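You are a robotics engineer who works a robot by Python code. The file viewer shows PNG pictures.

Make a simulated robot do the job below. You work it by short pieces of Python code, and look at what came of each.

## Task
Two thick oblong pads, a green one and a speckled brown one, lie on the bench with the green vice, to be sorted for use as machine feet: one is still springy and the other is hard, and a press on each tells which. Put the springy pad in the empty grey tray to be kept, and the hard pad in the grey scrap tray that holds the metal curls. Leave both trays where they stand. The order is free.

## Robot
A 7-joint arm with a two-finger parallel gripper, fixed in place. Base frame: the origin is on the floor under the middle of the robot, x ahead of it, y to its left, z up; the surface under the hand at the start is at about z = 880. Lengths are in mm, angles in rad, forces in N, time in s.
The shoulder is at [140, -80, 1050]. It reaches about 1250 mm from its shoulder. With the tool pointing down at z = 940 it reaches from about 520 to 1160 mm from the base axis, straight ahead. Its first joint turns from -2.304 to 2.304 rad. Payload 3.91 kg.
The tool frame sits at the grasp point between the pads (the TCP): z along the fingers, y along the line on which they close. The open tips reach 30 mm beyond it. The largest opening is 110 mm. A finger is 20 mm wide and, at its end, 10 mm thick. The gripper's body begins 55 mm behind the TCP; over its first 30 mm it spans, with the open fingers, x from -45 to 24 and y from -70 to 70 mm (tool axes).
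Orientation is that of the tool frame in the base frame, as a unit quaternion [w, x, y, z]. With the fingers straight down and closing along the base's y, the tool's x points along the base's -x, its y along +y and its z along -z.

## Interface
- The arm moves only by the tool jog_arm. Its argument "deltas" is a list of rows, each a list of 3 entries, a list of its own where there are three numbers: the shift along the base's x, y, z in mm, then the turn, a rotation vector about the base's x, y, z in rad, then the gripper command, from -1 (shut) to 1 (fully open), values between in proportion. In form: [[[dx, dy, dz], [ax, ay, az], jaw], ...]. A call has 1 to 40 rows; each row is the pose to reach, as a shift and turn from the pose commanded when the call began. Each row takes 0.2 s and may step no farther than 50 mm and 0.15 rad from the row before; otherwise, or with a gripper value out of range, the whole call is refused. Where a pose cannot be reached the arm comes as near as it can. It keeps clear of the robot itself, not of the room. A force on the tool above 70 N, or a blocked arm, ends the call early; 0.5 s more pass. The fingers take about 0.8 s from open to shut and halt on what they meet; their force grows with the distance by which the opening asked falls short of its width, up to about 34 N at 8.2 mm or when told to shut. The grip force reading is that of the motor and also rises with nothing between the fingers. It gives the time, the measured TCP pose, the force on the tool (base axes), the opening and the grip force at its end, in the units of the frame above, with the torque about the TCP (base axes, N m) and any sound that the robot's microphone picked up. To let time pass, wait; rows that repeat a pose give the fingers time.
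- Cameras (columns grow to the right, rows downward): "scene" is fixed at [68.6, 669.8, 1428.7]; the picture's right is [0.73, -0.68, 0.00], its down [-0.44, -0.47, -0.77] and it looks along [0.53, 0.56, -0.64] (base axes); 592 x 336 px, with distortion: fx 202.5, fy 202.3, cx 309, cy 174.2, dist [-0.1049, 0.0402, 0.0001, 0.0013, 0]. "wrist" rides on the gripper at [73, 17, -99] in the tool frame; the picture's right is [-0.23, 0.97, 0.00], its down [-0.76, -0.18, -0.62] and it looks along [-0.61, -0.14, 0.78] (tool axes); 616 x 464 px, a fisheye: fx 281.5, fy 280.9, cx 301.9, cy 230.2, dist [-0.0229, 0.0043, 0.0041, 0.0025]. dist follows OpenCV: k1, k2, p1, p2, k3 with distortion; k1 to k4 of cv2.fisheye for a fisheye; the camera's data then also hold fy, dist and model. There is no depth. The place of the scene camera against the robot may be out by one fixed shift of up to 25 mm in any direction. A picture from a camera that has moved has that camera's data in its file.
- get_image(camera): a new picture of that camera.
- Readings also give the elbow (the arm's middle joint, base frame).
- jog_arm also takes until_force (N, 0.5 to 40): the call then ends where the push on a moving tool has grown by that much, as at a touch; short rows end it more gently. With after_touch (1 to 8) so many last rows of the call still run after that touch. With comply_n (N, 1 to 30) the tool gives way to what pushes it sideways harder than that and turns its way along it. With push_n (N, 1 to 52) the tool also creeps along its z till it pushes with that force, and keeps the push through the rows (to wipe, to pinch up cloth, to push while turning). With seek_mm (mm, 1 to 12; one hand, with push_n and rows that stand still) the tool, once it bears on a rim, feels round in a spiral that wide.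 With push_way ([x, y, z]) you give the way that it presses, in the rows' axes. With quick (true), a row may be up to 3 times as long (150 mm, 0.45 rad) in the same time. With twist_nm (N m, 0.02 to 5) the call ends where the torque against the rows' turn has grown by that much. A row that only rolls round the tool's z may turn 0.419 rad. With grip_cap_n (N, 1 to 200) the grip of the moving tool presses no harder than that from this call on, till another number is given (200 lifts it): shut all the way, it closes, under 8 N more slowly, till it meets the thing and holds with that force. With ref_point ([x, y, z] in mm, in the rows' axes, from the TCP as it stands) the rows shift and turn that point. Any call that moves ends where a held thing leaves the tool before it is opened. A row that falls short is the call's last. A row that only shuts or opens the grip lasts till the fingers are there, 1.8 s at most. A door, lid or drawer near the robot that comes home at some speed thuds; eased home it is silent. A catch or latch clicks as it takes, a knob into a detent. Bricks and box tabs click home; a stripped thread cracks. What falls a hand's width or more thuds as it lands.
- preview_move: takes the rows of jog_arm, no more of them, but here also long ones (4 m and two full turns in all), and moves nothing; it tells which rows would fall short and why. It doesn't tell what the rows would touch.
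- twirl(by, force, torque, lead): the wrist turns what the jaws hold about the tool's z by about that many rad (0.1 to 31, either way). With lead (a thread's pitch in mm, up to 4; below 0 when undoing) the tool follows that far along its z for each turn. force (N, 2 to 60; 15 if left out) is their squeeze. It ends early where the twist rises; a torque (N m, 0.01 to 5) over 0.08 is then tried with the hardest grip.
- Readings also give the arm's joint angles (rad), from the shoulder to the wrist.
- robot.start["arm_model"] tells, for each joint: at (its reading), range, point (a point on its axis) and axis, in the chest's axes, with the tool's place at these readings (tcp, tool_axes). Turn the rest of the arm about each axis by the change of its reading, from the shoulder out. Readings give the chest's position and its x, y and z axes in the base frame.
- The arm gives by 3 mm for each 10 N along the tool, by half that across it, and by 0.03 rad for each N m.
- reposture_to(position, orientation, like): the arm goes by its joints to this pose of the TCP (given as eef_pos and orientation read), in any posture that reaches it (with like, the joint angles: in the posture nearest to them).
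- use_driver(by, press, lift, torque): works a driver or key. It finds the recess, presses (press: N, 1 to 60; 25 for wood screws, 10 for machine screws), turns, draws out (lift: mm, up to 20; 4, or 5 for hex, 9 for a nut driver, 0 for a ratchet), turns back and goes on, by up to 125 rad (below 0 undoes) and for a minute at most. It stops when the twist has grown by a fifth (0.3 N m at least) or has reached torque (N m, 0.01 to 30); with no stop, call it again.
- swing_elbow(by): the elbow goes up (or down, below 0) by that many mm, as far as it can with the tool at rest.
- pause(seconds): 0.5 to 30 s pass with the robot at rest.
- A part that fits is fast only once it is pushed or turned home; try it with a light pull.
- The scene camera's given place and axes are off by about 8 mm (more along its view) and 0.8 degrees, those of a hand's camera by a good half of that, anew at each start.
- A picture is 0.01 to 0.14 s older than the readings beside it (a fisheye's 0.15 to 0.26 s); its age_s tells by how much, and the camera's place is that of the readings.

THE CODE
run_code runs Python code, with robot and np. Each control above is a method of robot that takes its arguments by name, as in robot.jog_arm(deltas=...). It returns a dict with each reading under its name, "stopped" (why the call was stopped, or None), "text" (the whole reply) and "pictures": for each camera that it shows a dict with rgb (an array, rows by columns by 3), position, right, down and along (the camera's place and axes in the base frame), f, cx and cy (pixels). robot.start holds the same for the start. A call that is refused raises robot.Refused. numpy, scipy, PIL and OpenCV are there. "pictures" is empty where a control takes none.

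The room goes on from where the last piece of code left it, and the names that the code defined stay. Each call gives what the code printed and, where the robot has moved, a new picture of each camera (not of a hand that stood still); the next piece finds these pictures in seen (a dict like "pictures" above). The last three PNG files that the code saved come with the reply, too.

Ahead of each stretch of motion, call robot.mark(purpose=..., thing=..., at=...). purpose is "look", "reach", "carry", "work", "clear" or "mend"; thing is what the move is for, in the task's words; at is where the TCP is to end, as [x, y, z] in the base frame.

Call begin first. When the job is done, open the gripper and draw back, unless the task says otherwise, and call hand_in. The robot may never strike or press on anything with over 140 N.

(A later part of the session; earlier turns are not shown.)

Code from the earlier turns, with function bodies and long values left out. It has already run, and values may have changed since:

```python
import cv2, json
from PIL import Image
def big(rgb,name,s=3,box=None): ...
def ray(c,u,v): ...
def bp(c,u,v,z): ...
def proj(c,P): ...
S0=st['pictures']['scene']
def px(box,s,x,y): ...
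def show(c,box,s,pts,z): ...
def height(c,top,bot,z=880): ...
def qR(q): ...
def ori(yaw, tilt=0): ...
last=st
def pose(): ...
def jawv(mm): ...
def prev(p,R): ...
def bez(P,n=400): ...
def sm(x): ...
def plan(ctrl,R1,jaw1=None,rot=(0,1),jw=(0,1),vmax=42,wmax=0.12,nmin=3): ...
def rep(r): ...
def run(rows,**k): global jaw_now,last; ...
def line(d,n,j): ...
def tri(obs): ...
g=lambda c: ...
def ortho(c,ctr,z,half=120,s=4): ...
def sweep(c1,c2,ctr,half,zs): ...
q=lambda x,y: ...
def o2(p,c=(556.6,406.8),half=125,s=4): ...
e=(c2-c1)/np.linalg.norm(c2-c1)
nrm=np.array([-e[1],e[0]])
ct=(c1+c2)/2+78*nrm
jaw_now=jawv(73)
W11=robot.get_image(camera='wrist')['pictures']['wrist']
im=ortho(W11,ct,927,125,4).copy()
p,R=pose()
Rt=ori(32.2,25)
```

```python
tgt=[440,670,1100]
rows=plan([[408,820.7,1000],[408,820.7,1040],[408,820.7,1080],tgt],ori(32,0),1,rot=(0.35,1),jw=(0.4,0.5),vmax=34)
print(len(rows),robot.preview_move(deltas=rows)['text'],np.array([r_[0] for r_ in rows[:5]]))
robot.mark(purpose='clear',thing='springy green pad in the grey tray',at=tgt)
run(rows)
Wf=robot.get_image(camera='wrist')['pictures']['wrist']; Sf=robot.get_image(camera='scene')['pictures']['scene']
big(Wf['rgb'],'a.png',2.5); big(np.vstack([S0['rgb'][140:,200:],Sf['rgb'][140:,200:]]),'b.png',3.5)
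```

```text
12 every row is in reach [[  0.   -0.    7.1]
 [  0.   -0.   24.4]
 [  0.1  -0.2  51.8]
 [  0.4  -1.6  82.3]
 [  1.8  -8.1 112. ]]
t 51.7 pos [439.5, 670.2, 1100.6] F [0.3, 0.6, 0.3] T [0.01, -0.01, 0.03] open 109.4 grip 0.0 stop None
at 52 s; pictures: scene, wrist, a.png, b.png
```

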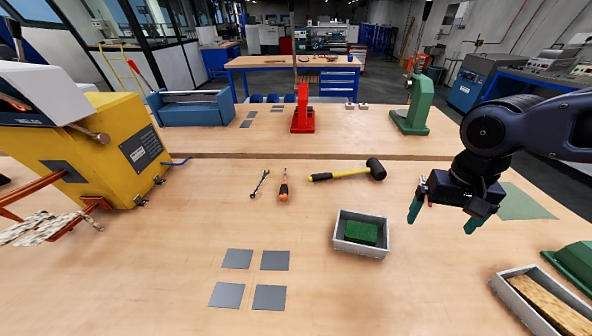

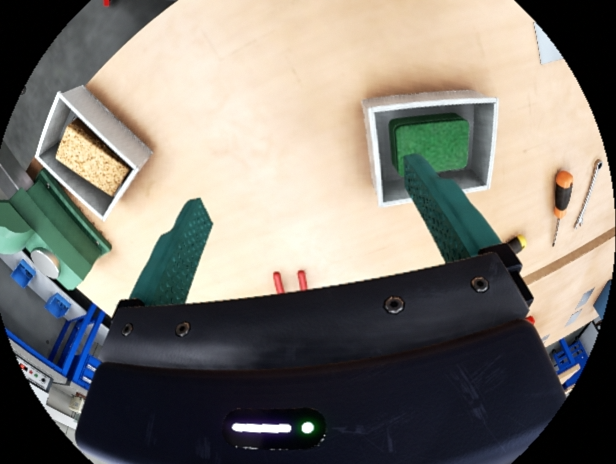

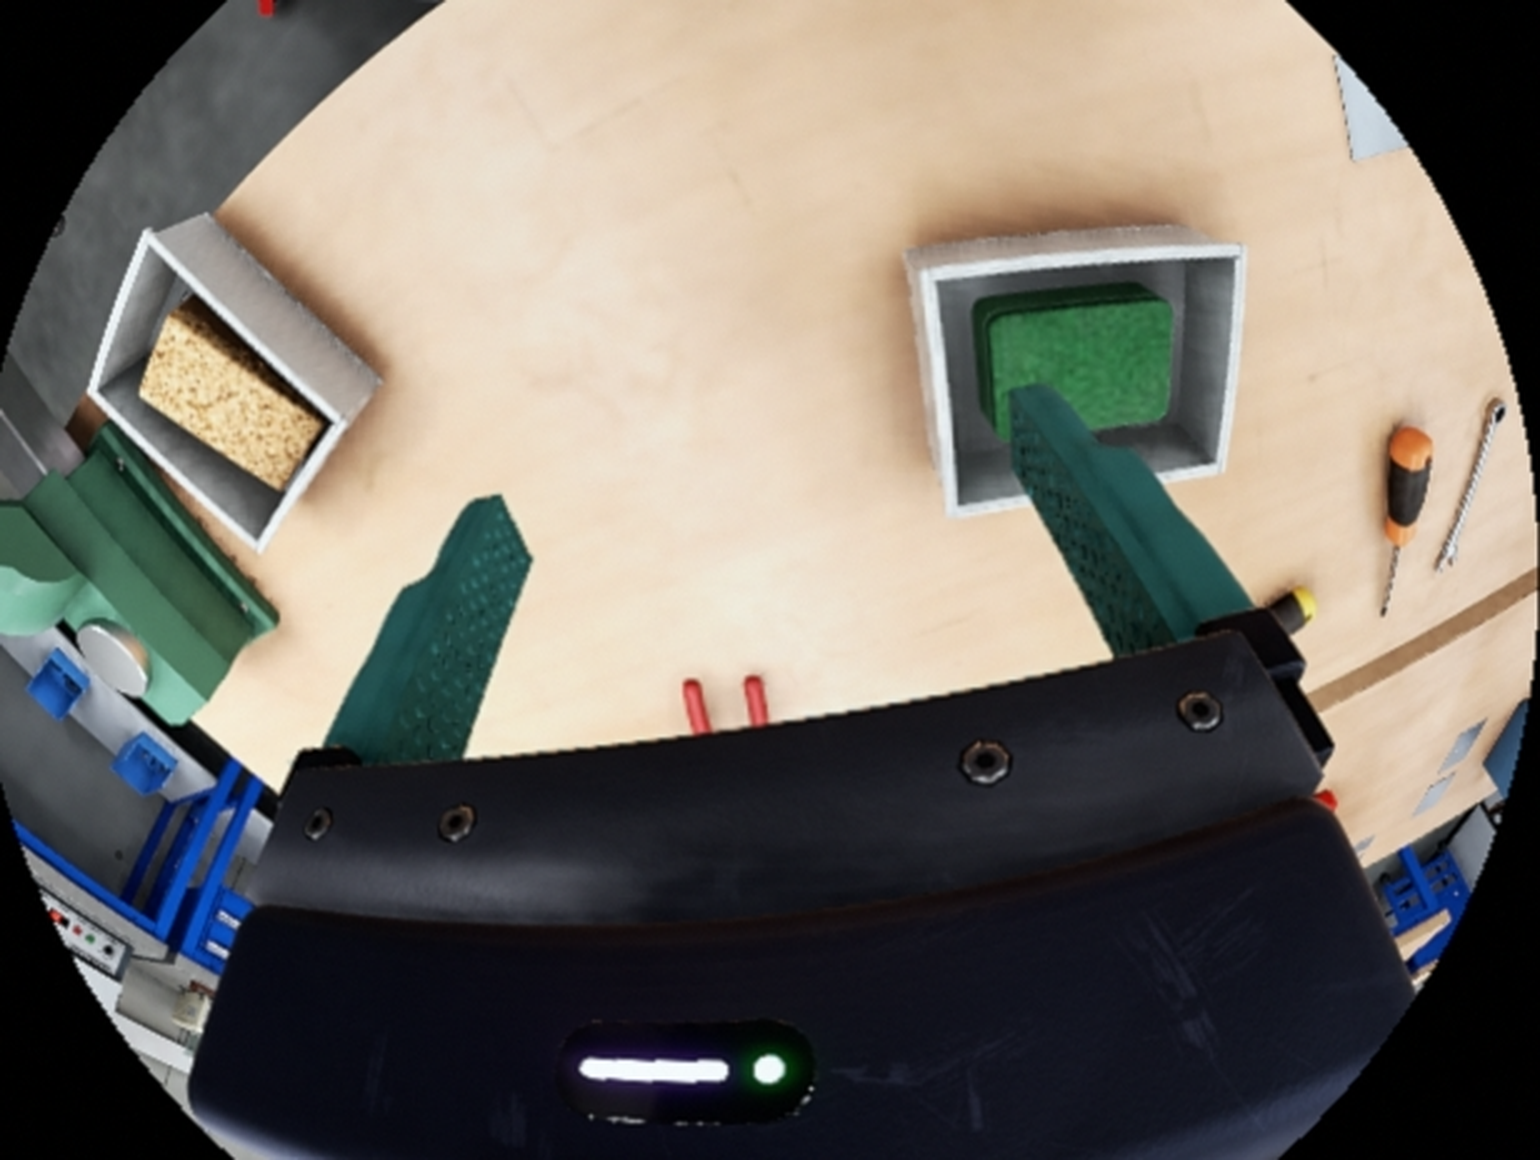

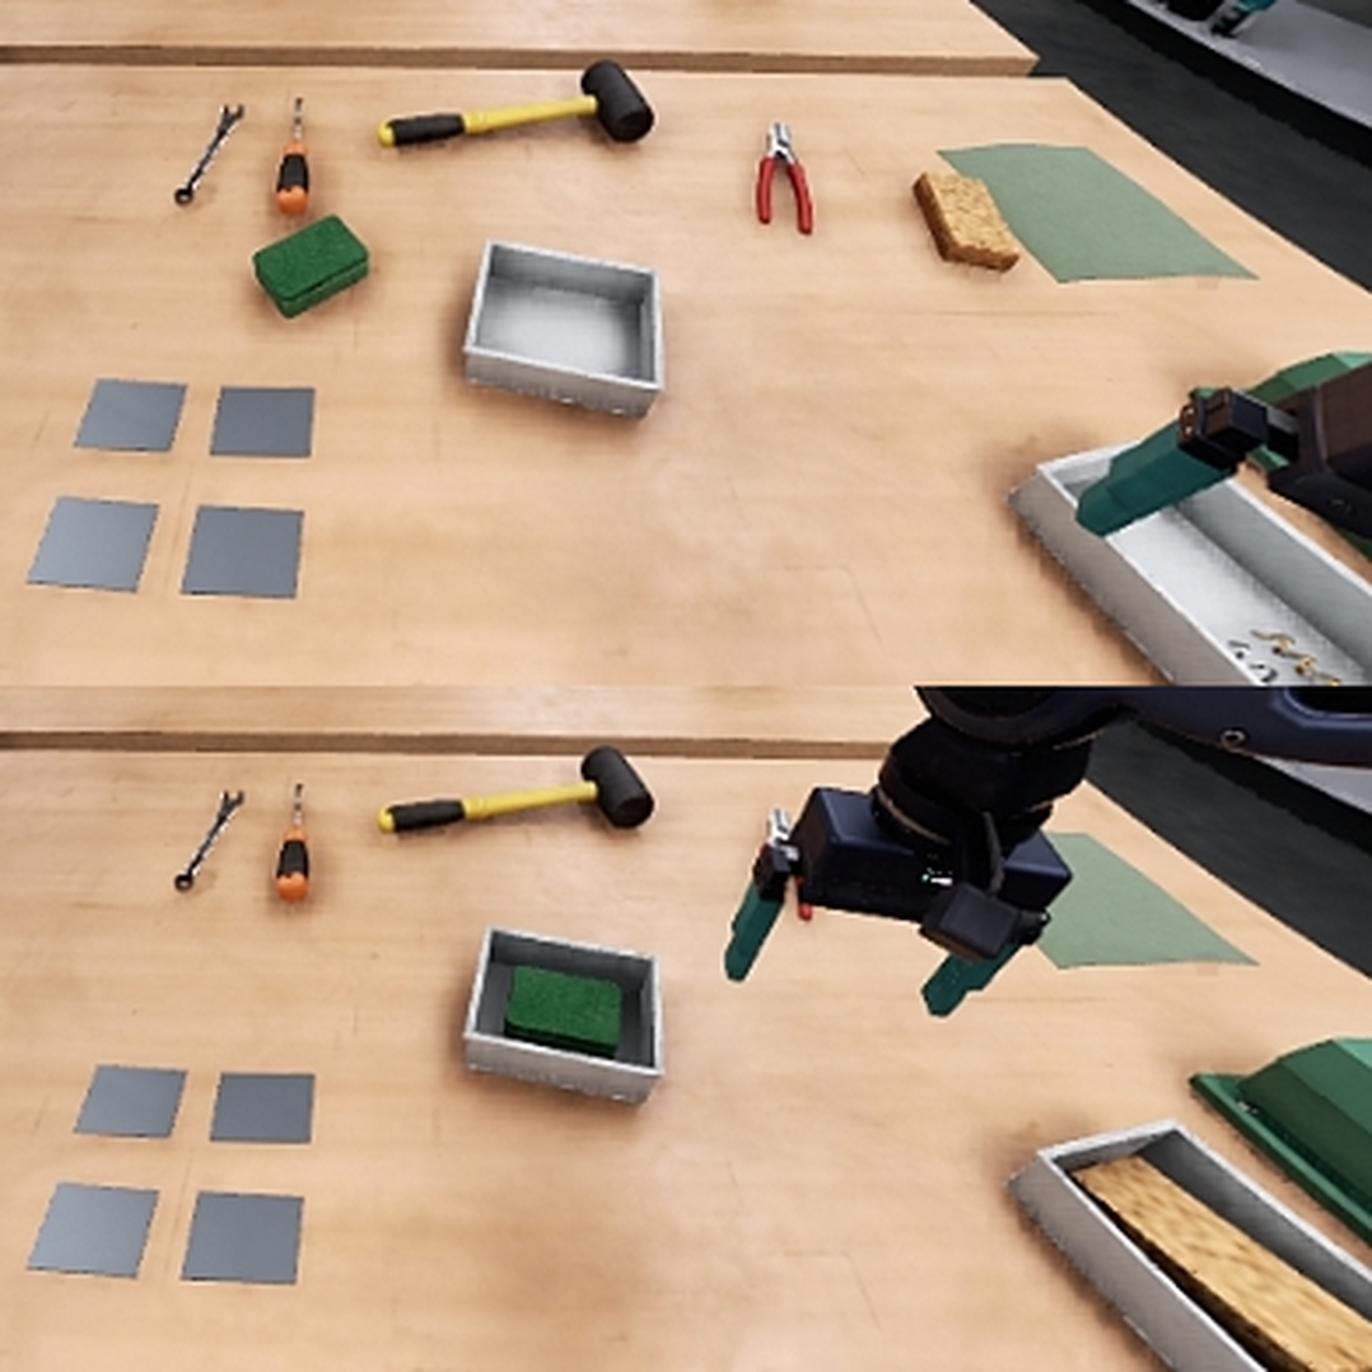

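Request:
hand_in()

```text
Handed in.
```

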